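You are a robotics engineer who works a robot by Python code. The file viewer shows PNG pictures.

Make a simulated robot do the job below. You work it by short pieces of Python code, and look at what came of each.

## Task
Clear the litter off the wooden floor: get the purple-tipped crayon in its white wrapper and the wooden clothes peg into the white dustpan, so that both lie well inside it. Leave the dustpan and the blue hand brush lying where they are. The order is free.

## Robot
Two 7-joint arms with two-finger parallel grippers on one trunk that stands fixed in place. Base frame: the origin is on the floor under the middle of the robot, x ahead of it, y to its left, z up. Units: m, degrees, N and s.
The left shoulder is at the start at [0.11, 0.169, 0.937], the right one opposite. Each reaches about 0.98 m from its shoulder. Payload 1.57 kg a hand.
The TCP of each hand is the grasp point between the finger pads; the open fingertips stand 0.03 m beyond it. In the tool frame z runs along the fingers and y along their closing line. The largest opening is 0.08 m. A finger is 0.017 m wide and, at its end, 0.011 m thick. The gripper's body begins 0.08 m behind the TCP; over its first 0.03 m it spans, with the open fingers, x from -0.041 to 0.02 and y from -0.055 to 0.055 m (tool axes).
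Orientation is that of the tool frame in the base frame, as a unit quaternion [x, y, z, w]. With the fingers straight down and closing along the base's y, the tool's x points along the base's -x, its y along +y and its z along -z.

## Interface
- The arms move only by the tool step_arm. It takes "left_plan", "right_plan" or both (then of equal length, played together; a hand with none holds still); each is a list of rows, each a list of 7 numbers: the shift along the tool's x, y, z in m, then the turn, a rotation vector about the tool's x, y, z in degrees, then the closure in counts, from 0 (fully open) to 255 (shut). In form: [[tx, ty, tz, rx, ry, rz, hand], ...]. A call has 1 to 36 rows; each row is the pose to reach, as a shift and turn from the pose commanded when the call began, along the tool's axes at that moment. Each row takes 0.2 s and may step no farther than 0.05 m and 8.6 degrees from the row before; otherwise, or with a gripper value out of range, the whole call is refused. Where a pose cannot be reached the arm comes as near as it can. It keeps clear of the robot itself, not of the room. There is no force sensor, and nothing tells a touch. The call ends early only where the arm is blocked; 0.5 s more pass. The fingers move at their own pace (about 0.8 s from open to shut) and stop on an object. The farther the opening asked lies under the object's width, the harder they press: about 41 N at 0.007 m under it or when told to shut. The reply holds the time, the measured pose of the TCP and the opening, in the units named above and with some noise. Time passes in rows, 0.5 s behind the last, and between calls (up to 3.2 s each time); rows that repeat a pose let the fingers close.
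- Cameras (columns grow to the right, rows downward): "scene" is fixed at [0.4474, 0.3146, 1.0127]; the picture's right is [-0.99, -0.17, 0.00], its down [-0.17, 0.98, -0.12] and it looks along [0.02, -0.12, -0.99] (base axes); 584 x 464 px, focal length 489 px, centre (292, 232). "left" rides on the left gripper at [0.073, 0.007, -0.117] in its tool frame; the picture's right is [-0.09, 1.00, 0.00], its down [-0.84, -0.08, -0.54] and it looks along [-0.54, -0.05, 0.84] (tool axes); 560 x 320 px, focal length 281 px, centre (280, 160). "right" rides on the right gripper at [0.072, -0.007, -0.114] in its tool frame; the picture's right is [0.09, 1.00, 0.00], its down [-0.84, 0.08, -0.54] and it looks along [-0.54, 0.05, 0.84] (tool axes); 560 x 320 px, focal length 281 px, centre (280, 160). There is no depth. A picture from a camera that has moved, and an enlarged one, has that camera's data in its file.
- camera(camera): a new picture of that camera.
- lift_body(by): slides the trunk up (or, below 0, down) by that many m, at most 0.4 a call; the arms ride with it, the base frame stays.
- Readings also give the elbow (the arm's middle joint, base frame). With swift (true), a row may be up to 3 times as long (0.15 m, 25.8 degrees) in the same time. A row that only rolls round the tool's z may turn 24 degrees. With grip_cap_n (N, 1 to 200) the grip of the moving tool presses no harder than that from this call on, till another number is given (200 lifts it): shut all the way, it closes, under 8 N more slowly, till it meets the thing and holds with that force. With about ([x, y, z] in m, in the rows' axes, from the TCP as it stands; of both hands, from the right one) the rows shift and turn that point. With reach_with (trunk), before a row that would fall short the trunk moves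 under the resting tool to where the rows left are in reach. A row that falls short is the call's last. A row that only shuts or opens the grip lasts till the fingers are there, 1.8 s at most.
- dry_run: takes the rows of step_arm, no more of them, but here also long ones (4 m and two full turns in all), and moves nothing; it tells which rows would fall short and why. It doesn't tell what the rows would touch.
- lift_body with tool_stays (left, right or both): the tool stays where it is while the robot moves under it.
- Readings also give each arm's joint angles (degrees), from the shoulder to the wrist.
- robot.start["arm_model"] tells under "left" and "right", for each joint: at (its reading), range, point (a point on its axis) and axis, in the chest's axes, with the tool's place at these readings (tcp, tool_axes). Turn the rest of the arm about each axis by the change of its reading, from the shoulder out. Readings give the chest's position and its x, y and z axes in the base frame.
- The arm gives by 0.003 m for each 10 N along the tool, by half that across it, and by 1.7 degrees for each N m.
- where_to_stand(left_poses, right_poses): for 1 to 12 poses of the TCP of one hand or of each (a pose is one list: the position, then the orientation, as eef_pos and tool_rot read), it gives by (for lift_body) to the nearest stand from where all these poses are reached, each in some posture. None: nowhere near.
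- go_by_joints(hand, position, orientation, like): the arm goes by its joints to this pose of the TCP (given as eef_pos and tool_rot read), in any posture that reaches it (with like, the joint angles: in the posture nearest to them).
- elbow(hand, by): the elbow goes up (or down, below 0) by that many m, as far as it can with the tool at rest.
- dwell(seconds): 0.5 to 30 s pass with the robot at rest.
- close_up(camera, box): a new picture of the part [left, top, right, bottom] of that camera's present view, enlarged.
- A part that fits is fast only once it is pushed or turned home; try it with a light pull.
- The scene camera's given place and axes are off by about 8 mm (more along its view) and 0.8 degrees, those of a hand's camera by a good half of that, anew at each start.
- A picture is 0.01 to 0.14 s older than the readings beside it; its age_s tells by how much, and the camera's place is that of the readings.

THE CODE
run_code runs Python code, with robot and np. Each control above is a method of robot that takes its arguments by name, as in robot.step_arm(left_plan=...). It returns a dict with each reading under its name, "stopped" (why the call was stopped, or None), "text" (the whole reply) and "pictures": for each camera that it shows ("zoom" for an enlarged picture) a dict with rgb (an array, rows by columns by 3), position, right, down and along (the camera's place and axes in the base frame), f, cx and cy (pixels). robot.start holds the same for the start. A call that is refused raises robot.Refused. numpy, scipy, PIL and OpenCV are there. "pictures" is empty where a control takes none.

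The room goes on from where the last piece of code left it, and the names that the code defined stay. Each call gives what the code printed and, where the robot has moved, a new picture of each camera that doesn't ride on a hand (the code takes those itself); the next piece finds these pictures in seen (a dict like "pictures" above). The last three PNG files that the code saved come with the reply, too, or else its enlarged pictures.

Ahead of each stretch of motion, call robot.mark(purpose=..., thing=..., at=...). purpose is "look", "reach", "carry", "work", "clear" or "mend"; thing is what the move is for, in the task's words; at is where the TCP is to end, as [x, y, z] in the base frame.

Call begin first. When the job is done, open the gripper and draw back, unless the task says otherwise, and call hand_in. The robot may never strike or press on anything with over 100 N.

Request:
begin()

```text
The code runs in /workdir/runs/start0.
t: 0.0
left_eef_pos: [0.4102, 0.4946, 0.3395]
left_tool_rot: [0.001, 1.0, 0.0, -0.001]
left_gripper_width: 0.0801
left_joint angles: [33.9, 8.2, 17.2, 23.5, 35.6, -39.3, -31.3]
left_elbow: [0.2463, 0.3972, 0.5599]
right_eef_pos: [0.5114, 0.053, 0.3147]
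right_tool_rot: [0.0, 1.0, -0.001, -0.001]
right_gripper_width: 0.0802
right_joint angles: [-26.0, 9.3, -3.4, 22.1, -6.7, -38.8, 26.2]
right_elbow: [0.3396, -0.0312, 0.538]
trunk travel left (down, up): [-0.251, 0.639]
chest position: [0.0013, 0.001, 0.8509]
chest axes: [[1.0, 0.0, -0.0022], [0.0, 1.0, -0.0013], [0.0022, 0.0013, 1.0]]
at 0 s; pictures: scene
```

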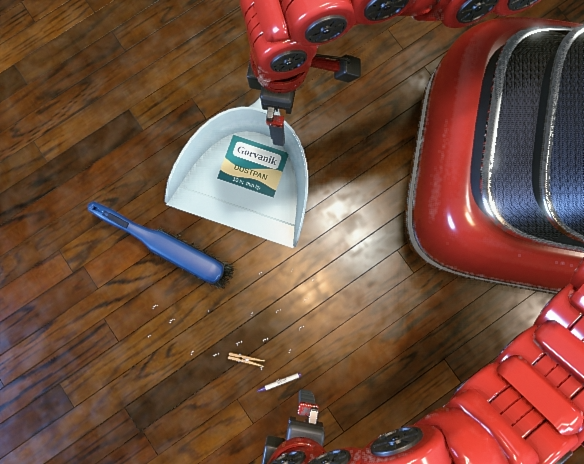

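```python
print(robot.start.keys())
for k,v in robot.start.items():
    if k not in ('pictures','text'): print(k, v)
p=robot.start['pictures']['scene']
print({k:v for k,v in p.items() if k!='rgb'})
from PIL import Image
z1=robot.close_up(camera='scene', box=[210,325,320,412])
Image.fromarray(z1['pictures']['zoom']['rgb']).save('z1.png')
print({k:v for k,v in z1['pictures']['zoom'].items() if k!='rgb'}, z1['pictures']['zoom']['rgb'].shape)
L=robot.camera(camera='left'); R=robot.camera(camera='right')
print(L['text'])
Image.fromarray(L['pictures']['left']['rgb']).save('l.png')
Image.fromarray(R['pictures']['right']['rgb']).save('r.png')
```

```text
dict_keys(['stopped', 'text', 't', 'left_eef_pos', 'left_tool_rot', 'left_gripper_width', 'left_joint angles', 'left_elbow', 'right_eef_pos', 'right_tool_rot', 'right_gripper_width', 'right_joint angles', 'right_elbow', 'trunk travel left (down, up)', 'chest position', 'chest axes', 'pictures', 'arm_model'])
stopped None
t 0.0
left_eef_pos [0.4102, 0.4946, 0.3395]
left_tool_rot [0.001, 1.0, 0.0, -0.001]
left_gripper_width 0.0801
left_joint angles [33.9, 8.2, 17.2, 23.5, 35.6, -39.3, -31.3]
left_elbow [0.2463, 0.3972, 0.5599]
right_eef_pos [0.5114, 0.053, 0.3147]
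right_tool_rot [0.0, 1.0, -0.001, -0.001]
right_gripper_width 0.0802
right_joint angles [-26.0, 9.3, -3.4, 22.1, -6.7, -38.8, 26.2]
right_elbow [0.3396, -0.0312, 0.538]
trunk travel left (down, up) [-0.251, 0.639]
chest position [0.0013, 0.001, 0.8509]
chest axes [[1.0, 0.0, -0.0022], [0.0, 1.0, -0.0013], [0.0022, 0.0013, 1.0]]
arm_model {'left': {'at': [33.89, 8.22, 17.22, 23.5, 35.59, -39.29, -31.33], 'range': [[-141.0, 141.0], [-24.0, 37.0], [-36.0, 36.0], [-17.0, 37.0], [-164.0, 164.0], [-39.0, 39.0], [-172.0, 172.0]], 'point': [[0.108, 0.1682, 0.086], [0.1287, 0.1821, -0.1111], [0.1584, 0.2226, -0.2134], [0.2436, 0.3948, -0.2898], [0.287, 0.4212, -0.2627], [0.4077, 0.4946, -0.2927], [0.4079, 0.4947, -0.3527]], 'axis': [[-0.0022, -0.0013, 1.0], [1.6728, -2.4903, 0.0005], [1.5071, 1.0126, 0.8386], [2.6271, -2.2102, -2.0527], [-0.7537, -0.4589, -0.4705], [1.5595, -2.5628, 0.0014], [-0.0031, -0.0014, 1.0]], 'slides': [False, False, False, False, False, False, False], 'tcp': [0.4084, 0.4949, -0.5077], 'tool_axes': [[-1.0, 0.0001, -0.0031], [0.0001, 1.0, 0.0014], [0.0031, 0.0014, -1.0]]}, 'right': {'at': [-26.0, 9.33, -3.38, 22.09, -6.67, -38.76, 26.2], 'range': [[-141.0, 141.0], [-24.0, 37.0], [-36.0, 36.0], [-17.0, 37.0], [-164.0, 164.0], [-39.0, 39.0], [-172.0, 172.0]], 'point': [[0.108, -0.1705, 0.0856], [0.1333, -0.1581, -0.1107], [0.1806, -0.1313, -0.2122], [0.3361, -0.0325, -0.3118], [0.3824, -0.0097, -0.2861], [0.5091, 0.0527, -0.3188], [0.5093, 0.0528, -0.3788]], 'axis': [[0.0022, 0.0013, -1.0], [1.315, -2.6964, -0.0005], [-1.5853, -0.7729, -0.9432], [1.9407, -3.4729, -0.4157], [0.8029, 0.3953, 0.4462], [1.3249, -2.6916, 0.0002], [0.0033, 0.0016, -1.0]], 'slides': [False, False, False, False, False, False, False], 'tcp': [0.5099, 0.0531, -0.5338], 'tool_axes': [[-1.0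, -0.0001, -0.0033], [-0.0001, 1.0, 0.0016], [0.0033, 0.0016, -1.0]]}}
{'position': array([0.4474, 0.3146, 1.0127]), 'right': array([-0.9857, -0.1686,  0.    ]), 'down': array([-0.1674,  0.9786, -0.12  ]), 'along': array([ 0.0202, -0.1183, -0.9928]), 'f': 489.4, 'cx': 292.0, 'cy': 232.0, 'age_s': 0.044}
{'position': array([0.4474, 0.3146, 1.0127]), 'right': array([-0.9857, -0.1686,  0.    ]), 'down': array([-0.1674,  0.9786, -0.12  ]), 'along': array([ 0.0202, -0.1183, -0.9928]), 'f': 2598.0, 'cx': 435.3, 'cy': -492.7, 'age_s': 0.044} (464, 584, 3)
taken
at 0 s; pictures: z1.png, l.png, r.png
```

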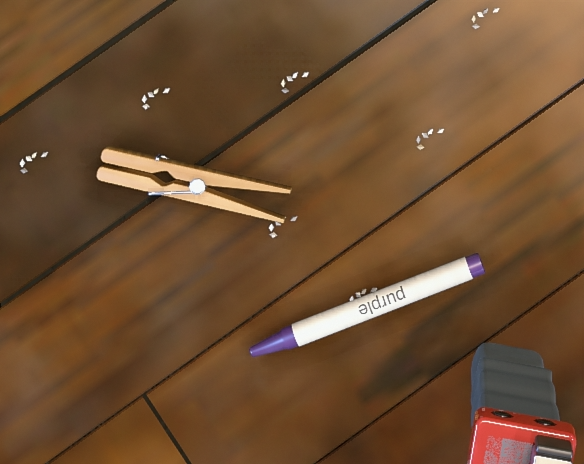

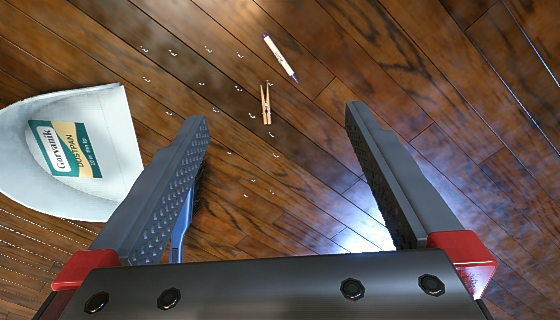

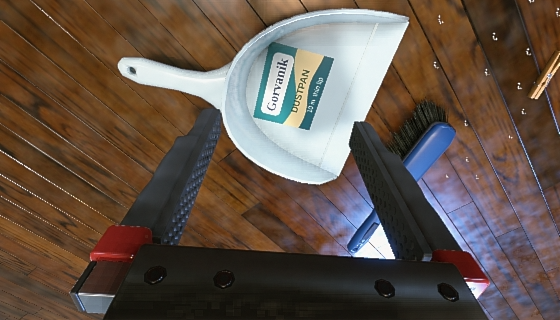

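```python
def info(p): return {k:v for k,v in p.items() if k!='rgb'}
zl=robot.close_up(camera='left', box=[200,20,360,135])['pictures']['zoom']
Image.fromarray(zl['rgb']).save('zl.png'); print(info(zl), zl['rgb'].shape)
zd=robot.close_up(camera='scene', box=[140,85,350,255])['pictures']['zoom']
Image.fromarray(zd['rgb']).save('zd.png'); print(info(zd), zd['rgb'].shape)
zr=robot.close_up(camera='right', box=[100,0,440,195])['pictures']['zoom']
Image.fromarray(zr['rgb']).save('zr.png'); print(info(zr), zr['rgb'].shape)
zs=z1['pictures']['zoom']
print(info(L['pictures']['left'])); print(info(R['pictures']['right']))
```

```text
{'position': array([0.3365, 0.5038, 0.4569]), 'right': array([ 0.0938,  0.9956, -0.0019]), 'down': array([ 0.8378, -0.0779,  0.5403]), 'along': array([ 0.5378, -0.0522, -0.8415]), 'f': 781.6, 'cx': 280.0, 'cy': 389.6, 'age_s': 0.055} (320, 560, 3)
{'position': array([0.4474, 0.3146, 1.0127]), 'right': array([-0.9857, -0.1686,  0.    ]), 'down': array([-0.1674,  0.9786, -0.12  ]), 'along': array([ 0.0202, -0.1183, -0.9928]), 'f': 1335.7, 'cx': 420.3, 'cy': 401.2, 'age_s': 0.044} (464, 584, 3)
{'position': array([0.4396, 0.0473, 0.4306]), 'right': array([-9.100e-02,  9.958e-01, -1.000e-04]), 'down': array([0.8368, 0.0766, 0.5421]), 'along': array([ 0.5399,  0.0493, -0.8402]), 'f': 460.9, 'cx': 296.4, 'cy': 262.6, 'age_s': 0.044} (320, 560, 3)
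{'position': array([0.3365, 0.5038, 0.4569]), 'right': array([ 0.0938,  0.9956, -0.0019]), 'down': array([ 0.8378, -0.0779,  0.5403]), 'along': array([ 0.5378, -0.0522, -0.8415]), 'f': 280.9, 'cx': 280.0, 'cy': 160.0, 'age_s': 0.055}
{'position': array([0.4396, 0.0473, 0.4306]), 'right': array([-9.100e-02,  9.958e-01, -1.000e-04]), 'down': array([0.8368, 0.0766, 0.5421]), 'along': array([ 0.5399,  0.0493, -0.8402]), 'f': 280.9, 'cx': 280.0, 'cy': 160.0, 'age_s': 0.044}
at 0 s; pictures: zl.png, zd.png, zr.png
```

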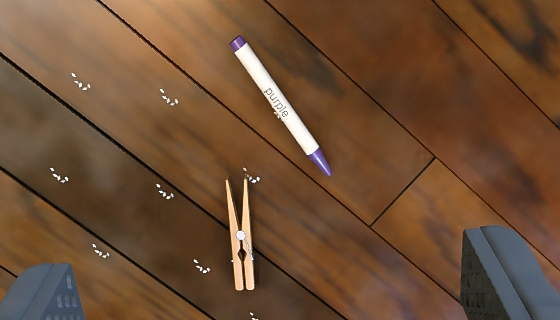

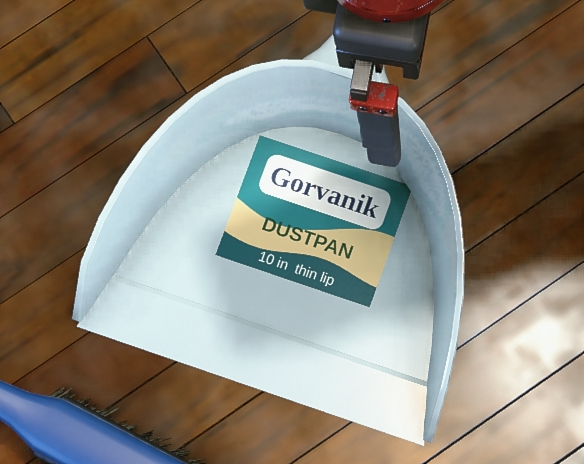

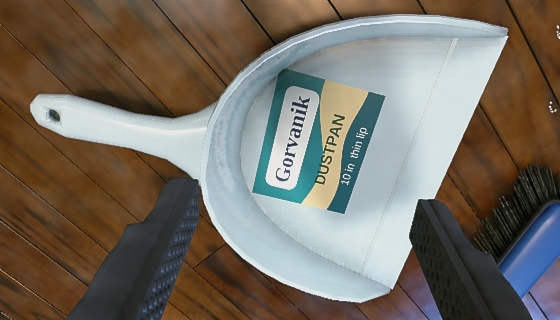

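```python
def ray(p,u,v):
    d=np.array(p['along'])+np.array(p['right'])*(u-p['cx'])/p['f']+np.array(p['down'])*(v-p['cy'])/p['f']
    return np.array(p['position']), d/np.linalg.norm(d)
def onz(p,u,v,z):
    o,d=ray(p,u,v); return o+d*(z-o[2])/d[2]
def tri(*obs):
    A=np.zeros((3,3)); b=np.zeros(3); rs=[ray(*o) for o in obs]
    for o,d in rs:
        M=np.eye(3)-np.outer(d,d); A+=M; b+=M@o
    x=np.linalg.solve(A,b)
    return x,[round(float(np.linalg.norm(np.cross(x-o,d))),4) for o,d in rs]
def proj(p,X):
    r=np.array(X)-p['position']; z=r@p['along']
    return np.array([p['cx']+p['f']*(r@p['right'])/z, p['cy']+p['f']*(r@p['down'])/z])
np.set_printoptions(precision=4,suppress=True)
pts={'cr_tip':((250,352),(329.5,176)),'cr_end':((482,263),(235,39)),'peg_spring':((197,186),(241,235)),'peg_h1':((292,190),(226,180)),'peg_h2':((284,220),(246,176)),'peg_nose':((99,165),(244.5,290))}
for k,(a,b) in pts.items():
    print(k,tri((zs,*a),(zl,*b)), onz(zs,*a,0.005), onz(zl,*b,0.005))
pts={'lab1':((260,136),(252,193)),'lab2':((216,255),(344,213)),'lab3':((371,307),(385,96)),'lab4':((410,184),(281,69)),'lipR':((425,444),(506,37))}
for k,(a,b) in pts.items():
    print(k,tri((zd,*a),(zr,*b)), onz(zd,*a,0.003), onz(zr,*b,0.003))
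print(onz(zd,78,326,0.002), onz(zd,320,66,0.06))
```

```text
cr_tip (array([0.4817, 0.5201, 0.004 ]), [0.0019, 0.0019]) [0.4826 0.5215 0.005 ] [0.4803 0.5185 0.005 ]
cr_end (array([0.4017, 0.4735, 0.0097]), [0.0008, 0.0008]) [0.4021 0.4747 0.005 ] [0.4018 0.4727 0.005 ]
peg_spring (array([0.5123, 0.4637, 0.0055]), [0.0014, 0.0014]) [0.5132 0.465  0.005 ] [0.5116 0.4626 0.005 ]
peg_h1 (array([0.4767, 0.4591, 0.0084]), [0.0011, 0.0011]) [0.4775 0.4603 0.005 ] [0.477  0.4579 0.005 ]
peg_h2 (array([0.4776, 0.4709, 0.0025]), [0.0016, 0.0016]) [0.4785 0.4718 0.005 ] [0.4757 0.4699 0.005 ]
peg_nose (array([0.5501, 0.4619, 0.004 ]), [0.0021, 0.0021]) [0.5512 0.4636 0.005 ] [0.5484 0.4604 0.005 ]
lab1 (array([0.6191, 0.022 , 0.0402]), [0.001, 0.001]) [0.6264 0.0099 0.003 ] [0.6354 0.0203 0.003 ]
lab2 (array([0.6389, 0.1127, 0.0234]), [0.0004, 0.0004]) [0.6425 0.1089 0.003 ] [0.6492 0.1158 0.003 ]
lab3 (array([0.5204, 0.1316, 0.0279]), [0.0049, 0.0049]) [0.5175 0.1288 0.003 ] [0.5304 0.1352 0.003 ]
lab4 (array([0.5037, 0.0428, 0.0589]), [0.0027, 0.0027]) [0.5045 0.0281 0.003 ] [0.5163 0.0408 0.003 ]
lipR (array([0.4662, 0.2254, 0.009 ]), [0.0074, 0.0074]) [0.4589 0.2259 0.003 ] [0.474 0.227 0.003]
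[0.7367 0.1812 0.002 ] [ 0.5822 -0.033   0.06  ]
at 0 s; pictures: none, as the robot has not moved
```

```python
zl2=robot.close_up(camera='left', box=[0,70,200,230])['pictures']['zoom']
Image.fromarray(zl2['rgb']).resize((1120,640),Image.LANCZOS).save('zl2.png'); print(info(zl2))
from scipy.spatial.transform import Rotation as Rot
def down(yaw):  # fingers down, turned by yaw about base z
    return Rot.from_euler('z',yaw,degrees=True)*Rot.from_quat([0,1,0,0])
def pose(p,r): return list(map(float,p))+list(map(float,r.as_quat()))
P=[pose([0.441,0.497,0.032],down(30)),pose([0.515,0.463,0.032],down(0)),pose([0.575,0.10,0.06],down(0)),pose([0.575,0.10,0.16],down(0))]
print(robot.where_to_stand(left_poses=P)['text'])
for p in P: print(robot.where_to_stand(left_poses=[p])['text'])
```

```text
{'position': array([0.3365, 0.5038, 0.4569]), 'right': array([ 0.0938,  0.9956, -0.0019]), 'down': array([ 0.8378, -0.0779,  0.5403]), 'along': array([ 0.5378, -0.0522, -0.8415]), 'f': 561.8, 'cx': 560.0, 'cy': 180.0, 'age_s': 0.055}
by: None
by: -0.2
by: -0.2
by: None
by: None
at 0 s; pictures: scene, zl2.png
```

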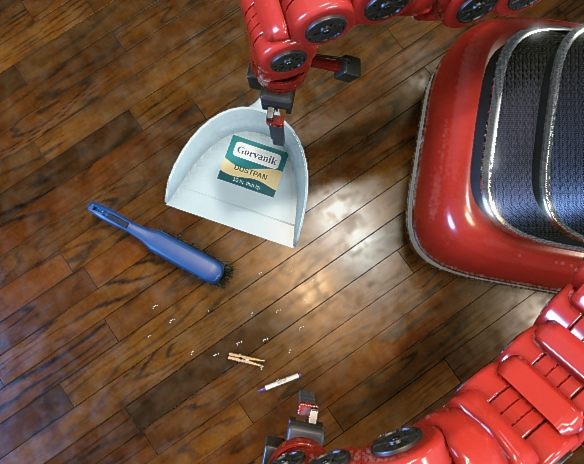

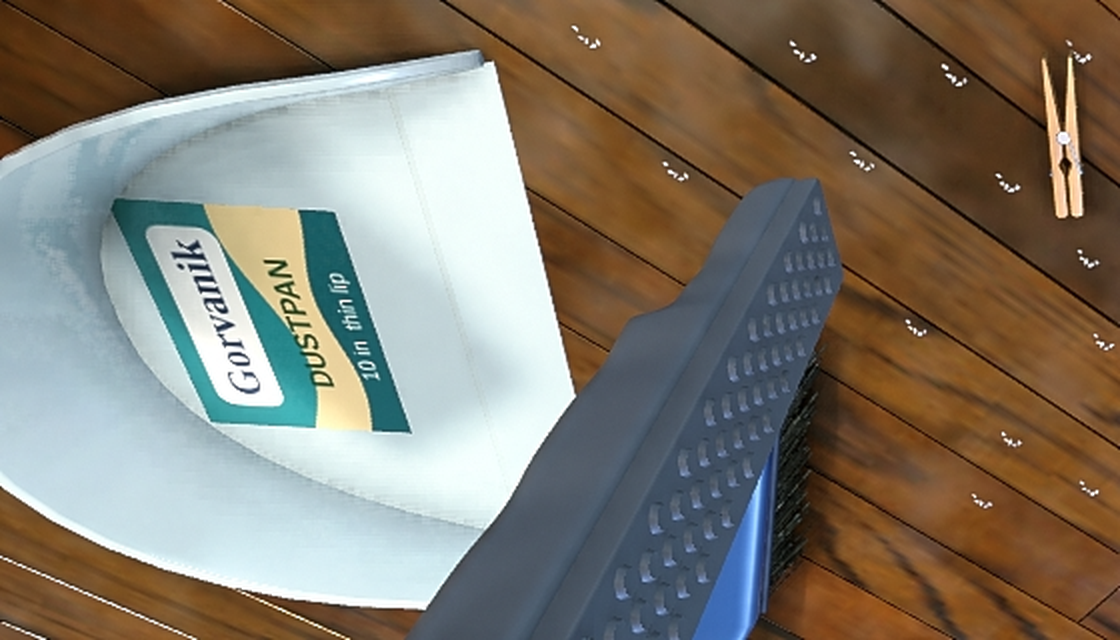

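```python
pts={'lab1':((260,136),(252,193),(211/2,422/2)),'lab2':((216,255),(344,213),(411/2,433/2)),'lab3':((371,307),(385,96),(335/2,211/2)),'lab4':((410,184),(281,69),(112/2,199/2)),'lipR':((425,444),(506,37),(495/2,62/2)),'crease_R':((427,383),(455,39),(392/2,93/2))}
for k,(a,b,c) in pts.items():
    print(k,tri((zd,*a),(zr,*b),(zl2,*c)), tri((zr,*b),(zl2,*c)), tri((zd,*a),(zl2,*c)))
for pos in ([0.575,0.10,0.06],[0.575,0.14,0.06],[0.55,0.12,0.05],[0.575,0.2,0.06],[0.575,0.3,0.06]):
    print(pos,[robot.where_to_stand(left_poses=[pose(pos,down(y))])['text'] for y in (-60,-20,0,30,70)])
print(robot.where_to_stand(right_poses=[pose([0.575,0.10,0.06],down(0))])['text'])
print(robot.where_to_stand(right_poses=[pose([0.515,0.463,0.032],down(0))])['text'])
print(robot.where_to_stand(right_poses=[pose([0.441,0.497,0.032],down(30))])['text'])
```

```text
lab1 (array([0.6278, 0.016 , 0.0034]), [0.006, 0.0081, 0.006]) (array([0.6283, 0.0195, 0.0034]), [0.0064, 0.0064]) (array([ 0.6292,  0.0061, -0.0106]), [0.0006, 0.0006])
lab2 (array([0.6436, 0.1127, 0.0021]), [0.004, 0.0062, 0.0051]) (array([0.6442, 0.1149, 0.0015]), [0.0052, 0.0052]) (array([ 0.6452,  0.1064, -0.0097]), [0.0003, 0.0003])
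lab3 (array([0.5218, 0.1325, 0.002 ]), [0.0057, 0.0089, 0.005]) (array([0.5243, 0.1343, 0.0002]), [0.0066, 0.0066]) (array([ 0.5194,  0.1275, -0.0077]), [0.0013, 0.0013])
lab4 (array([0.508 , 0.0353, 0.0015]), [0.0081, 0.0101, 0.0059]) (array([0.5096, 0.0396, 0.0011]), [0.007, 0.007]) (array([ 0.5066,  0.0239, -0.0137]), [0.0012, 0.0012])
lipR (array([ 0.4646,  0.2277, -0.0041]), [0.0061, 0.0101, 0.0046]) (array([ 0.4677,  0.229 , -0.0059]), [0.0071, 0.0071]) (array([ 0.4603,  0.2254, -0.0099]), [0.0014, 0.0014])
crease_R (array([0.4707, 0.1827, 0.0021]), [0.0063, 0.009, 0.0038]) (array([0.4737, 0.1843, 0.0002]), [0.0061, 0.0061]) (array([ 0.4672,  0.1795, -0.0047]), [0.002, 0.002])
[0.575, 0.1, 0.06] ['by: None', 'by: None', 'by: None', 'by: None', 'by: None']
[0.575, 0.14, 0.06] ['by: -0.2', 'by: -0.2', 'by: -0.2', 'by: -0.2', 'by: -0.2']
[0.55, 0.12, 0.05] ['by: None', 'by: None', 'by: None', 'by: None', 'by: None']
[0.575, 0.2, 0.06] ['by: -0.2', 'by: -0.2', 'by: -0.2', 'by: -0.2', 'by: -0.2']
[0.575, 0.3, 0.06] ['by: -0.2', 'by: -0.2', 'by: -0.2', 'by: -0.2', 'by: -0.2']
by: -0.2
by: None
by: None
at 0 s; pictures: scene
```

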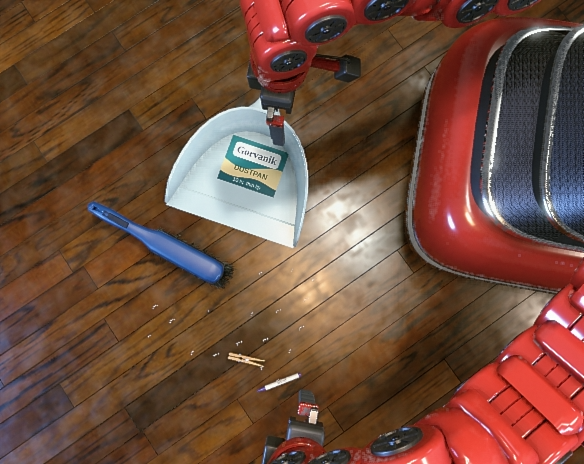

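```python
from scipy.optimize import least_squares
AM=robot.start['arm_model']
def fk(side,q,chest=np.array([0.0013,0.001,0.8509]),allp=False):
    m=AM[side]; Rm=np.eye(3); t=np.zeros(3); ps=[]
    for i in range(7):
        a=np.array(m['axis'][i]); p=np.array(m['point'][i]); dq=np.radians(q[i]-m['at'][i])
        ps.append(Rm@p+t)
        r=Rot.from_rotvec(a*dq).as_matrix()
        t=Rm@(p-r@p)+t; Rm=Rm@r
    C=np.array(robot.start['chest axes']).T
    pos=C@(Rm@np.array(m['tcp'])+t)+chest; Rt=C@Rm@np.array(m['tool_axes']).T
    if allp: return pos,Rt,[C@p+chest for p in ps]
    return pos,Rt
def ik(side,pos,r,dz,q0=None):
    m=AM[side]; lo=np.array(m['range'])[:,0]-.4; hi=np.array(m['range'])[:,1]+.4
    q0=np.clip(np.array(m['at'] if q0 is None else q0),lo+.01,hi-.01)
    ch=np.array([0.0013,0.001,0.8509+dz])
    def res(q):
        p,Rt=fk(side,q,ch)
        return np.r_[(p-pos)*100,(Rot.from_matrix(Rt)*r.inv()).as_rotvec()*20,(q-q0)*1e-3]
    s=least_squares(res,q0,bounds=(lo,hi))
    return s.x.round(1), round(float(np.linalg.norm(s.fun[:3])/100),4), round(float(np.degrees(np.linalg.norm(s.fun[3:6])/20)),1)
print(fk('left',AM['left']['at']))
for dz in (-0.1,-0.15,-0.2,-0.24):
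    print('dz',dz)
    for pos,y in (([0.441,0.497,0.032],30),([0.441,0.497,0.13],30),([0.515,0.463,0.032],0),([0.575,0.08,0.04],-10),([0.575,0.08,0.14],-10),([0.52,0.28,0.14],0)):
        print(pos,ik('left',np.array(pos),down(y),dz))
```

```text
(array([0.4086, 0.4952, 0.3417]), array([[-1.    ,  0.0001,  0.0009],
       [ 0.0001,  1.    ,  0.0001],
       [-0.0009,  0.0001, -1.    ]]))
dz -0.1
[0.441, 0.497, 0.032] (array([ 37.2,   7.3,   3.3,  12.9,   5.4, -21. , -11.1]), 0.0645, 11.2)
[0.441, 0.497, 0.13] (array([ 38. ,  10.7,   3.5,  12.9,   5.7, -26.5, -12.3]), 0.0186, 4.4)
[0.515, 0.463, 0.032] (array([ 28.5,   7.8,   3.3,  12.9,   5.1, -20.5, -32.3]), 0.0836, 14.0)
[0.575, 0.08, 0.04] (array([-18.2,   7.7,   3.3,  12.9,   5.4, -21.3,   4.3]), 0.0642, 11.3)
[0.575, 0.08, 0.14] (array([-17.5,  11.1,   3.5,  12.9,   5.7, -26.9,   3.1]), 0.019, 4.6)
[0.52, 0.28, 0.14] (array([  3.2,   7.8,   9. ,  17.4,  16.5, -31.3,  -9.4]), 0.0, 0.0)
dz -0.15
[0.441, 0.497, 0.032] (array([ 37.7,   9. ,   3.4,  12.9,   5.6, -23.6, -11.8]), 0.0383, 7.9)
[0.441, 0.497, 0.13] (array([ 38.2,  12.6,   3.6,  12.9,   5.7, -29.6, -12.7]), 0.0032, 0.9)
[0.515, 0.463, 0.032] (array([ 28.9,   9.4,   3.4,  12.9,   5.4, -23. , -33. ]), 0.0568, 11.3)
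[0.575, 0.08, 0.04] (array([-17.8,   9.3,   3.4,  12.9,   5.6, -23.9,   3.6]), 0.0387, 8.2)
[0.575, 0.08, 0.14] (array([-17.2,  13. ,   3.6,  12.9,   5.6, -29.9,   2.7]), 0.0044, 1.2)
[0.52, 0.28, 0.14] (array([  6.3,   6.6,   9.1,  23.5,  18.8, -37.9,  -4.8]), 0.0, 0.0)
dz -0.2
[0.441, 0.497, 0.032] (array([ 38. ,  10.8,   3.5,  12.9,   5.7, -26.6, -12.4]), 0.0179, 4.3)
[0.441, 0.497, 0.13] (array([ 26.1,  10.6,  17.4,  17.9,  30.4, -35.3,  -6.9]), 0.0, 0.0)
[0.515, 0.463, 0.032] (array([ 29.2,  11.1,   3.5,  12.9,   5.4, -25.7, -33.5]), 0.0355, 8.2)
[0.575, 0.08, 0.04] (array([-17.5,  11.1,   3.5,  12.9,   5.7, -26.9,   3.1]), 0.019, 4.6)
[0.575, 0.08, 0.14] (array([-17. ,  11.4,   4.6,  19.6,   8.2, -37.6,   5. ]), 0.0, 0.0)
[0.52, 0.28, 0.14] (array([  1. ,   7. ,  20.4,  24.9,  43.9, -39.4,   6.2]), 0.0, 0.0)
dz -0.24
[0.441, 0.497, 0.032] (array([ 38.2,  12.3,   3.6,  12.9,   5.7, -29.1, -12.7]), 0.0054, 1.4)
[0.441, 0.497, 0.13] (array([ 29.6,  10.5,  17.3,  21.5,  33.2, -39.4,  -2.2]), 0.0, 0.0)
[0.515, 0.463, 0.032] (array([ 29.4,  12.6,   3.6,  12.9,   5.4, -28. , -33.9]), 0.0222, 5.6)
[0.575, 0.08, 0.04] (array([-17.3,  12.6,   3.6,  12.9,   5.6, -29.3,   2.8]), 0.0069, 1.8)
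[0.575, 0.08, 0.14] (array([-26.3,  11.4,  17. ,  20.7,  31.6, -39.4,  11.8]), 0.0, 0.0)
[0.52, 0.28, 0.14] (array([ -2.5,   7.8,  28.3,  24.8,  60.4, -39.4,  11.3]), 0.0, 0.0)
at 0 s; pictures: none, as the robot has not moved
```

```python
from scipy.spatial.transform import Slerp
from scipy.interpolate import CubicSpline, PchipInterpolator
state=dict(robot.start)
def cur(side,st=None):
    st=st or state
    return np.array(st[side+'_eef_pos']), Rot.from_quat(st[side+'_tool_rot'])
def row(p0,r0,p,r,g):
    return [float(x) for x in r0.inv().apply(np.array(p)-p0)]+[float(x) for x in np.degrees((r0.inv()*r).as_rotvec())]+[int(round(g))]
def G(w): return int(round(255*(1-w/0.08)))
def ease(n):
    t=np.arange(1,n+1)/n
    return 0.5*t+0.5*(0.5-0.5*np.cos(np.pi*t))
def path(side,wps,r1,g0,g1,n,start=None,rspan=(0,1)):
    p0,r0=start or cur(side)
    W=np.array([p0]+[np.array(w) for w in wps])
    d=np.r_[0,np.cumsum(np.linalg.norm(np.diff(W,axis=0),axis=1)+1e-9)]; d/=d[-1]
    f=PchipInterpolator(d,W) if len(W)>2 else (lambda s: W[0]+(W[1]-W[0])*s)
    sl=Slerp([0,1],Rot.concatenate([r0,r1]))
    rows=[]
    for s in ease(n):
        sr=float(np.clip((s-rspan[0])/(rspan[1]-rspan[0]),0,1))
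        rows.append(row(p0,r0,f(s),sl(sr),g0+(g1-g0)*min(1,s*1.2)))
    return rows
def maxstep(rows):
    a=np.array([[0]*7]+rows); return np.linalg.norm(np.diff(a[:,:3],axis=0),axis=1).max(), np.linalg.norm(np.diff(a[:,3:6],axis=0),axis=1).max()
def show(r):
    global state
    state=r
    print(r['text'])
rp=path('right',[[0.59,-0.12,0.335],[0.58,-0.29,0.36]],down(-35),0,0,11)
lp=path('left',[[0.4405,0.4965,0.345]],down(30),0,G(0.04),11)
print(maxstep(rp),maxstep(lp))
print(robot.dry_run(left_plan=lp,right_plan=rp)['text'])
```

```text
(np.float64(0.040318712526416674), np.float64(4.081461141633232)) (np.float64(0.0035979090531283735), np.float64(3.5117465158307426))
every row is in reach
at 0 s; pictures: scene
```

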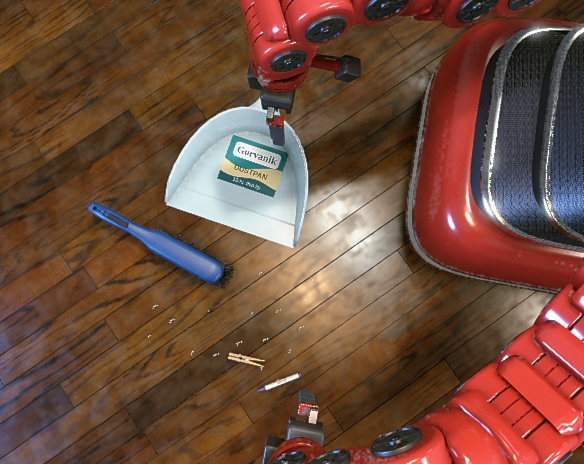

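```python
robot.mark(purpose='reach', thing='purple-tipped crayon', at=[0.4405,0.4965,0.032])
show(robot.step_arm(left_plan=lp,right_plan=rp))
R=robot.camera(camera='right')['pictures']['right']; Image.fromarray(R['rgb']).save('r.png')
L=robot.camera(camera='left')['pictures']['left']; Image.fromarray(L['rgb']).save('l.png')
P=[pose([0.441,0.497,0.032],down(30)),pose([0.518,0.463,0.032],down(0)),pose([0.572,0.065,0.036],down(-9)),pose([0.575,0.10,0.12],down(-9)),pose([0.52,0.3,0.12],down(0))]
print(robot.where_to_stand(left_poses=P)['text'])
for p in P: print(robot.where_to_stand(left_poses=[p])['text'])
```

```text
t: 3.6
left_eef_pos: [0.4395, 0.4968, 0.3475]
left_tool_rot: [-0.259, 0.966, -0.001, 0.0]
left_gripper_width: 0.04
left_joint angles: [13.6, 8.7, 29.2, 18.2, 53.1, -35.5, 1.5]
left_elbow: [0.2675, 0.4046, 0.5973]
right_eef_pos: [0.5793, -0.2891, 0.3587]
right_tool_rot: [0.301, 0.954, 0.0, 0.0]
right_gripper_width: 0.0802
right_joint angles: [-0.9, 11.3, 15.9, 20.5, 29.5, -39.0, 31.3]
right_elbow: [0.3856, -0.275, 0.5785]
left joints allow a turn about the tool's z of: [170.0, -170.0]
right joints allow a turn about the tool's z of: [140.0, -200.0]
trunk travel left (down, up): [-0.251, 0.639]
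chest position: [0.0035, -0.0001, 0.8515]
chest axes: [[1.0, -0.0001, -0.0024], [0.0001, 1.0, -0.0005], [0.0024, 0.0005, 1.0]]
by: -0.2
by: -0.2
by: -0.2
by: -0.2
by: -0.2
by: -0.2
at 4 s; pictures: scene, r.png, l.png
```

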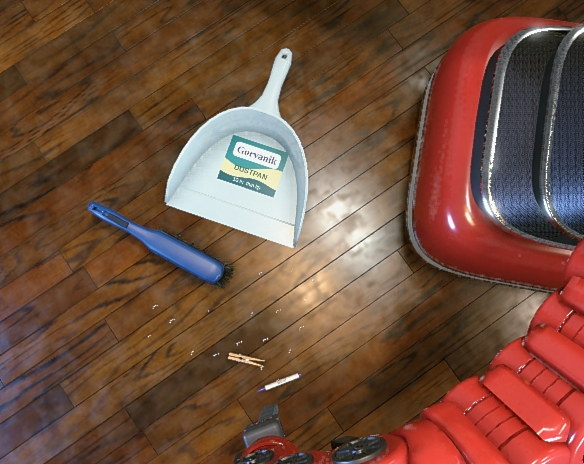

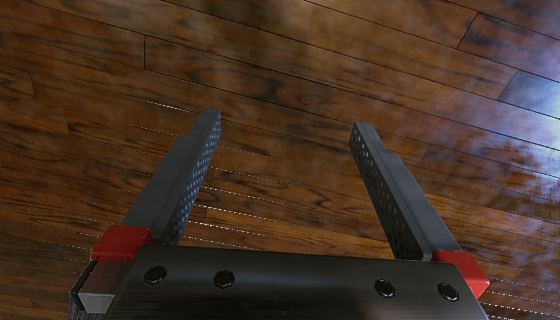

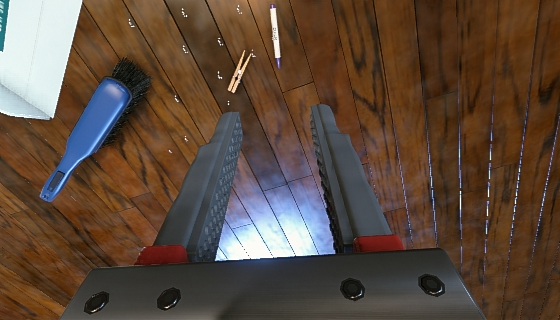

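```python
show(robot.lift_body(by=-0.225))
L=robot.camera(camera='left')['pictures']['left']; Image.fromarray(L['rgb']).resize((1120,640),Image.LANCZOS).save('l.png'); print(info(L))
zl3=robot.close_up(camera='left', box=[140,0,420,160])['pictures']['zoom']
Image.fromarray(zl3['rgb']).resize((1120,640),Image.LANCZOS).save('zl3.png'); print(info(zl3))
```

```text
t: 6.9
left_eef_pos: [0.438, 0.4979, 0.1233]
left_tool_rot: [-0.259, 0.966, -0.001, 0.0]
left_gripper_width: 0.04
left_joint angles: [15.1, 8.9, 28.4, 18.7, 51.9, -35.9, 1.6]
left_elbow: [0.2652, 0.4059, 0.3701]
right_eef_pos: [0.5791, -0.2889, 0.1349]
right_tool_rot: [0.3, 0.954, 0.001, 0.001]
right_gripper_width: 0.0802
right_joint angles: [-1.0, 11.4, 16.0, 20.6, 29.7, -39.0, 31.4]
right_elbow: [0.3876, -0.277, 0.3564]
trunk travel left (down, up): [-0.026, 0.864]
chest position: [0.002, -0.0007, 0.6251]
chest axes: [[1.0, 0.0, -0.0024], [0.0, 1.0, -0.0005], [0.0024, 0.0005, 1.0]]
{'position': array([0.372 , 0.4671, 0.2396]), 'right': array([-0.4208,  0.9071, -0.0015]), 'down': array([0.7624, 0.3546, 0.5413]), 'along': array([ 0.4916,  0.2267, -0.8408]), 'f': 280.9, 'cx': 280.0, 'cy': 160.0, 'age_s': 0.034}
{'position': array([0.372 , 0.4671, 0.2396]), 'right': array([-0.4208,  0.9071, -0.0015]), 'down': array([0.7624, 0.3546, 0.5413]), 'along': array([ 0.4916,  0.2267, -0.8408]), 'f': 561.8, 'cx': 280.0, 'cy': 320.0, 'age_s': 0.034}
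at 7 s; pictures: scene, l.png, zl3.png
```

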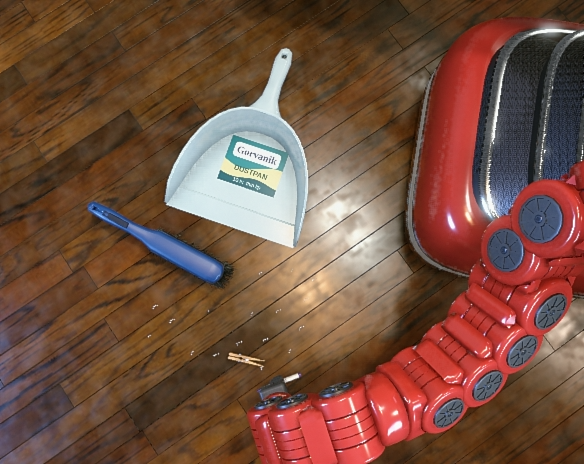

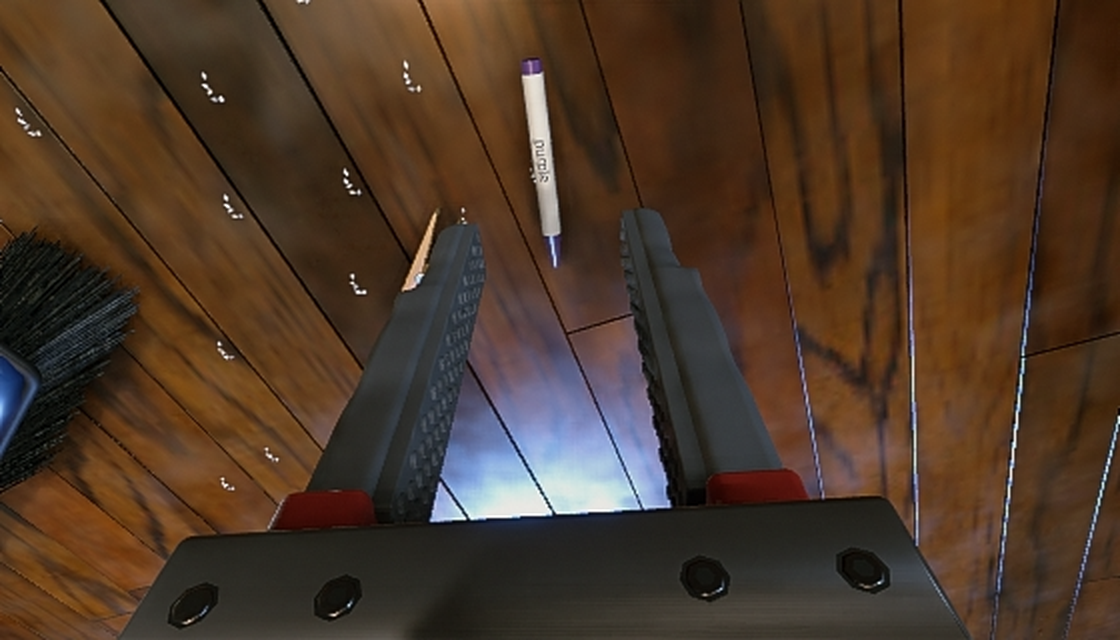

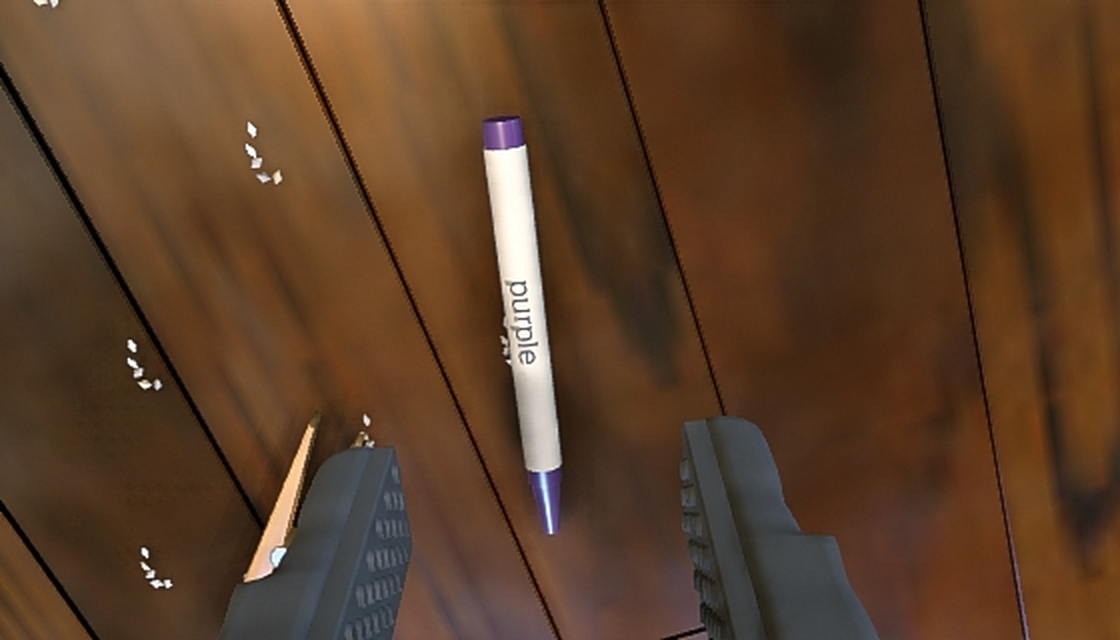

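```python
a=onz(zl3,551.5/2,534/2,0.0045); b=onz(zl3,502.5/2,120/2,0.0045)
print(a,b,(a+b)/2,np.degrees(np.arctan2(*(a-b)[[1,0]])),np.linalg.norm(a-b))
print(tri((zl3,551.5/2,534/2),(zl,329.5,176),(zs,250,352)))
print(tri((zl3,551.5/2,534/2),(zl,329.5,176)))
print('dia',np.linalg.norm(onz(zl3,485/2,152/2,0.0045)-onz(zl3,526/2,148/2,0.0045)))
p0,r0=cur('left')
for y in (-0.02,0.02):
    for x in (-0.0085,0.0085,):
        print(x,y,proj(zl3,p0+r0.apply([x,y,0.03]))*2)
c=b+(a-b)*0.47
tgt=[c[0],c[1],0.0318]
lp=path('left',[tgt],down(30),G(0.04),G(0.03),5)
print(maxstep(lp),robot.dry_run(left_plan=lp)['text'])
```

```text
[0.4835 0.5162 0.0045] [0.4065 0.4706 0.0045] [0.445  0.4934 0.0045] 30.682687973660272 0.08945740201469125
(array([0.482 , 0.5186, 0.0055]), [0.0028, 0.0018, 0.0028])
(array([0.4819, 0.5173, 0.0046]), [0.0018, 0.0018])
dia 0.008018825251396156
-0.0085 -0.02 [434.0299 577.5527]
0.0085 -0.02 [415.9972 473.241 ]
-0.0085 0.02 [702.1295 556.4193]
0.0085 0.02 [699.5494 449.5952]
(np.float64(0.02336581623459124), np.float64(0.02951192532558086)) every row is in reach
at 7 s; pictures: scene
```

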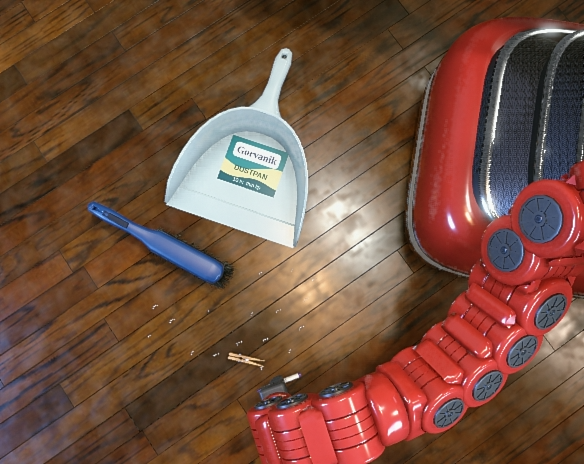

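```python
for i in range(4):
    r=robot.camera(camera='left'); print(list(r.keys()), r['pictures']['left']['position'])
r=robot.dry_run(left_plan=lp); print(list(r.keys()))
```

```text
['stopped', 'text', 'taken', 'pictures'] [0.372  0.4671 0.2396]
['stopped', 'text', 'taken', 'pictures'] [0.372  0.4671 0.2396]
['stopped', 'text', 'taken', 'pictures'] [0.372  0.4671 0.2396]
['stopped', 'text', 'taken', 'pictures'] [0.372  0.4671 0.2396]
['stopped', 'text', 'every row is in reach', 'pictures']
at 7 s; pictures: scene
```

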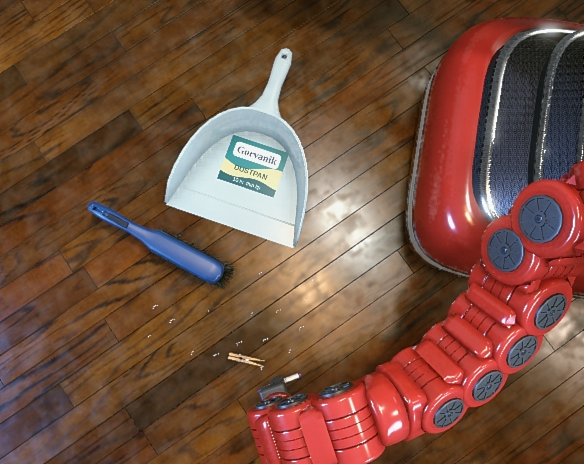

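```python
cmd=(np.array([0.4385,0.4975,0.1227]),down(30))
tgt=np.array([0.4421,0.4953,0.0318])
lp=path('left',[tgt],down(30.5),G(0.04),G(0.03),5,start=cmd)
robot.mark(purpose='reach', thing='purple-tipped crayon', at=list(tgt))
show(robot.step_arm(left_plan=lp)); cmd=(tgt,down(30.5))
zl4=robot.close_up(camera='left', box=[140,20,420,180])['pictures']['zoom']
Image.fromarray(zl4['rgb']).resize((1120,640),Image.LANCZOS).save('zl4.png'); print(info(zl4))
```

```text
t: 8.5
left_eef_pos: [0.4443, 0.4941, 0.0321]
left_tool_rot: [-0.263, 0.965, 0.0, 0.002]
left_gripper_width: 0.0302
left_joint angles: [8.1, 9.2, 24.5, 12.6, 42.1, -29.6, -6.4]
left_elbow: [0.2886, 0.3807, 0.3292]
right_eef_pos: [0.5787, -0.2891, 0.1348]
right_tool_rot: [0.301, 0.954, 0.0, 0.001]
right_gripper_width: 0.0802
right_joint angles: [-0.9, 11.3, 16.0, 20.6, 29.7, -39.1, 31.4]
right_elbow: [0.3854, -0.2761, 0.356]
left joints allow a turn about the tool's z of: [160.0, -200.0]
trunk travel left (down, up): [-0.026, 0.864]
chest position: [0.002, -0.0007, 0.6251]
chest axes: [[1.0, 0.0, -0.0025], [0.0, 1.0, -0.0004], [0.0025, 0.0004, 1.0]]
{'position': array([0.375 , 0.4628, 0.1473]), 'right': array([-0.4247,  0.9053,  0.0009]), 'down': array([0.7589, 0.3554, 0.5457]), 'along': array([ 0.4937,  0.2324, -0.838 ]), 'f': 561.8, 'cx': 280.0, 'cy': 280.0, 'age_s': 0.032}
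at 9 s; pictures: scene, zl4.png
```

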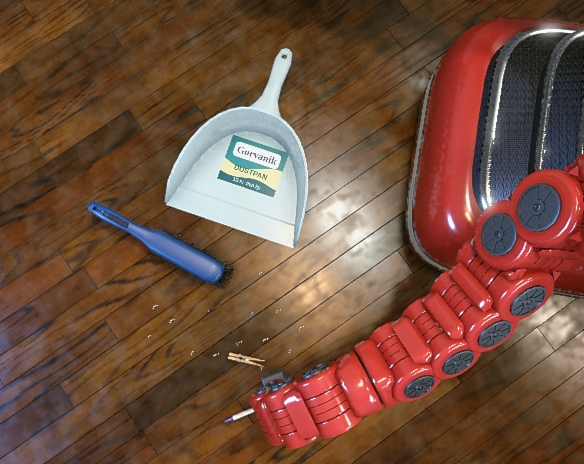

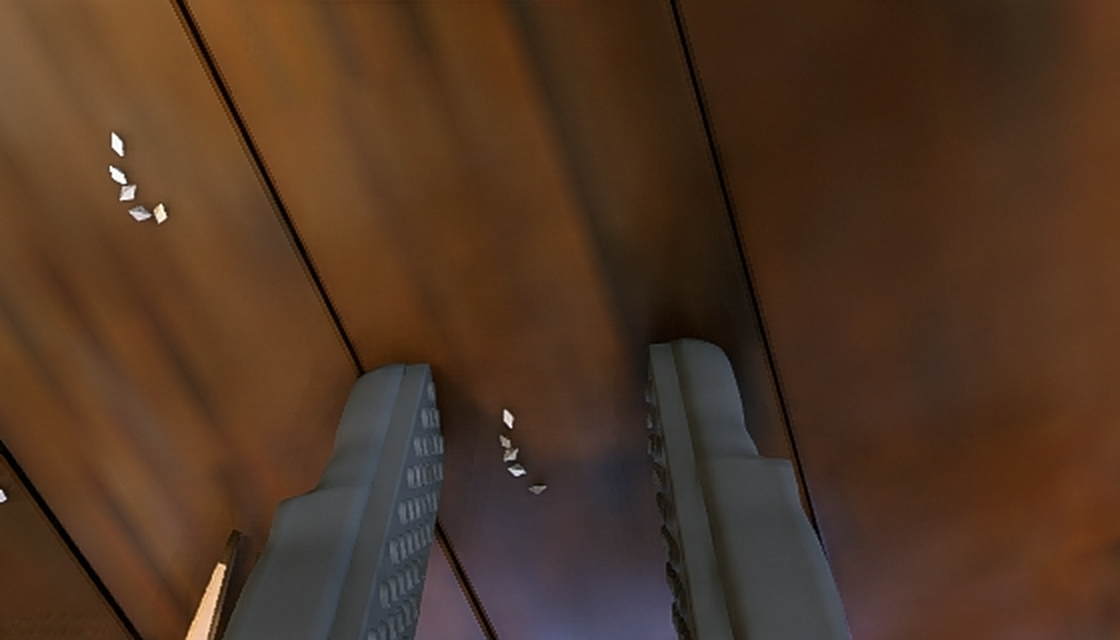

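```python
zs2=robot.close_up(camera='scene', box=[200,340,320,440])['pictures']['zoom']
Image.fromarray(zs2['rgb']).save('zs2.png'); print(info(zs2))
L=robot.camera(camera='left')['pictures']['left']; Image.fromarray(L['rgb']).resize((1120,640),Image.LANCZOS).save('l.png'); print(info(L))
print(state['stopped'])
```

```text
{'position': array([0.4474, 0.3146, 1.0127]), 'right': array([-0.9857, -0.1686,  0.    ]), 'down': array([-0.1674,  0.9786, -0.12  ]), 'along': array([ 0.0202, -0.1183, -0.9928]), 'f': 2270.6, 'cx': 440.5, 'cy': -501.1, 'age_s': 0.055}
{'position': array([0.375 , 0.4628, 0.1473]), 'right': array([-0.4247,  0.9053,  0.0009]), 'down': array([0.7589, 0.3554, 0.5457]), 'along': array([ 0.4937,  0.2324, -0.838 ]), 'f': 280.9, 'cx': 280.0, 'cy': 160.0, 'age_s': 0.032}
None
at 9 s; pictures: zs2.png, l.png
```

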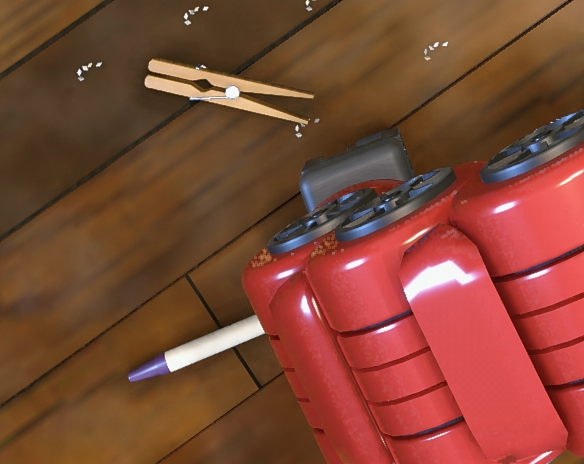

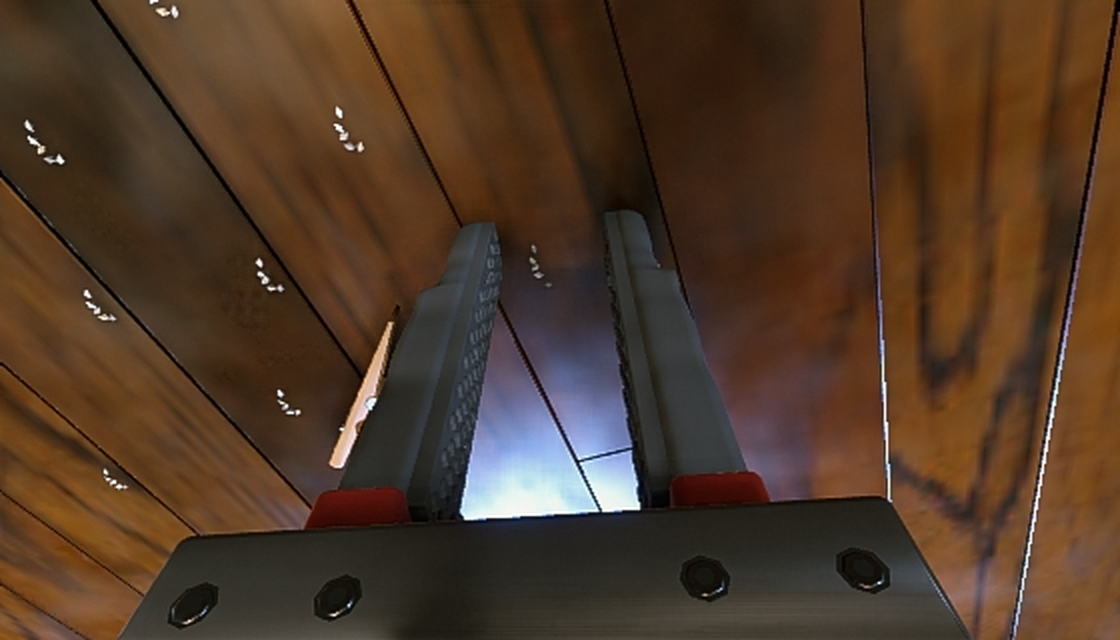

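```python
a=onz(zs2,129,379,0.004); b=onz(zs2,259,326,0.004)
u=(a-b)/np.linalg.norm(a-b); yaw=np.degrees(np.arctan2(u[1],u[0]))
c=a-u*0.048
print(a,b,yaw,c, 'peg spring',onz(zs2,233,93,0.005))
c2=c+np.array([0.0005,-0.002,0])
for z in (0.0318,):
    lp=path('left',[[0.452,0.50,0.065],[0.49,0.545,0.08],[c2[0],c2[1],0.065],[c2[0],c2[1],z]],down(yaw),G(0.03),G(0.035),8,start=cmd)
    print(maxstep(lp),robot.dry_run(left_plan=lp)['text'])
```

```text
[0.5353 0.5904 0.004 ] [0.4844 0.5595 0.004 ] 31.2525189907418 [0.4942 0.5655 0.004 ] peg spring [0.5128 0.4653 0.005 ]
(np.float64(0.028094672788788123), np.float64(0.11902657449561271)) left hand would fall short: row 8 (row 8: the arm can't take that pose from this posture; short by 0.015 m and 0.0 degrees; no clear posture reaches the last pose from here; it does with the tool turned by [15.0, -4.0, 0.0] degrees about the base axes; with reach_with the robot looks for a place from which the rows are in reach)
at 9 s; pictures: scene
```

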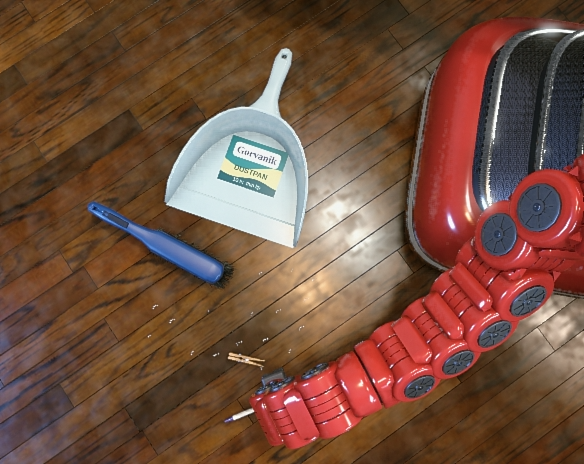

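```python
def lean(yaw,t):  # fingers point outward (along heading yaw) by t degrees
    return Rot.from_euler('z',yaw,degrees=True)*Rot.from_euler('y',-t,degrees=True)*Rot.from_quat([0,1,0,0])
print(lean(31,12).apply([0,0,1]))
for t in (6,9,12,15):
    tcp=np.array([c2[0],c2[1],0.0325])-u*0.026*np.sin(np.radians(t))
    lp=path('left',[[0.45,0.50,0.065],[tcp[0],tcp[1],0.07],tcp-[0,0,0.003]],lean(yaw,t),G(0.03),G(0.035),8,start=cmd)
    print(t,tcp,robot.dry_run(left_plan=lp)['text'])
```

```text
[ 0.1782  0.1071 -0.9781]
6 [0.4924 0.5621 0.0325] every row is in reach
9 [0.4913 0.5614 0.0325] every row is in reach
12 [0.4901 0.5607 0.0325] every row is in reach
15 [0.489  0.56   0.0325] every row is in reach
at 9 s; pictures: scene
```

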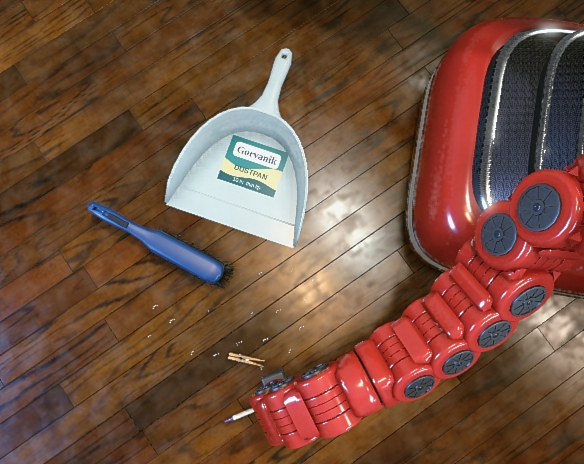

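```python
T=10
tcp=np.array([c2[0],c2[1],0.0325])-u*0.026*np.sin(np.radians(T))
hov=np.array([tcp[0],tcp[1],0.068])-u*0.004
lp=path('left',[[0.447,0.498,0.062],[0.466,0.528,0.076],hov],lean(yaw,T),G(0.03),G(0.04),6,start=cmd,rspan=(0.15,1))
print(maxstep(lp),robot.dry_run(left_plan=lp)['text'])
robot.mark(purpose='mend', thing='purple-tipped crayon', at=[float(x) for x in tcp])
show(robot.step_arm(left_plan=lp)); cmd=(hov,lean(yaw,T))
zl5=robot.close_up(camera='left', box=[140,20,420,180])['pictures']['zoom']
Image.fromarray(zl5['rgb']).resize((1120,640),Image.LANCZOS).save('zl5.png'); print(info(zl5))
```

```text
(np.float64(0.023748908930177073), np.float64(2.4578927844444616)) every row is in reach
t: 10.4
left_eef_pos: [0.487, 0.5575, 0.0678]
left_tool_rot: [-0.269, 0.959, 0.024, 0.083]
left_gripper_width: 0.0399
left_joint angles: [10.1, 13.3, 24.2, 9.2, 37.8, -26.4, -16.0]
left_elbow: [0.3175, 0.3969, 0.36]
right_eef_pos: [0.5787, -0.2891, 0.1347]
right_tool_rot: [0.301, 0.954, 0.0, 0.001]
right_gripper_width: 0.0802
right_joint angles: [-0.9, 11.3, 16.0, 20.6, 29.7, -39.1, 31.4]
right_elbow: [0.3854, -0.2761, 0.356]
left joints allow a turn about the tool's z of: [160.0, -210.0]
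trunk travel left (down, up): [-0.026, 0.864]
chest position: [0.0021, -0.0007, 0.625]
chest axes: [[1.0, 0.0, -0.0026], [0.0, 1.0, -0.0005], [0.0026, 0.0005, 1.0]]
{'position': array([0.4057, 0.5167, 0.171 ]), 'right': array([-0.4397,  0.898 ,  0.0168]), 'down': array([0.666 , 0.3133, 0.677 ]), 'along': array([ 0.6026,  0.3089, -0.7358]), 'f': 561.8, 'cx': 280.0, 'cy': 280.0, 'age_s': 0.041}
at 10 s; pictures: scene, zl5.png
```

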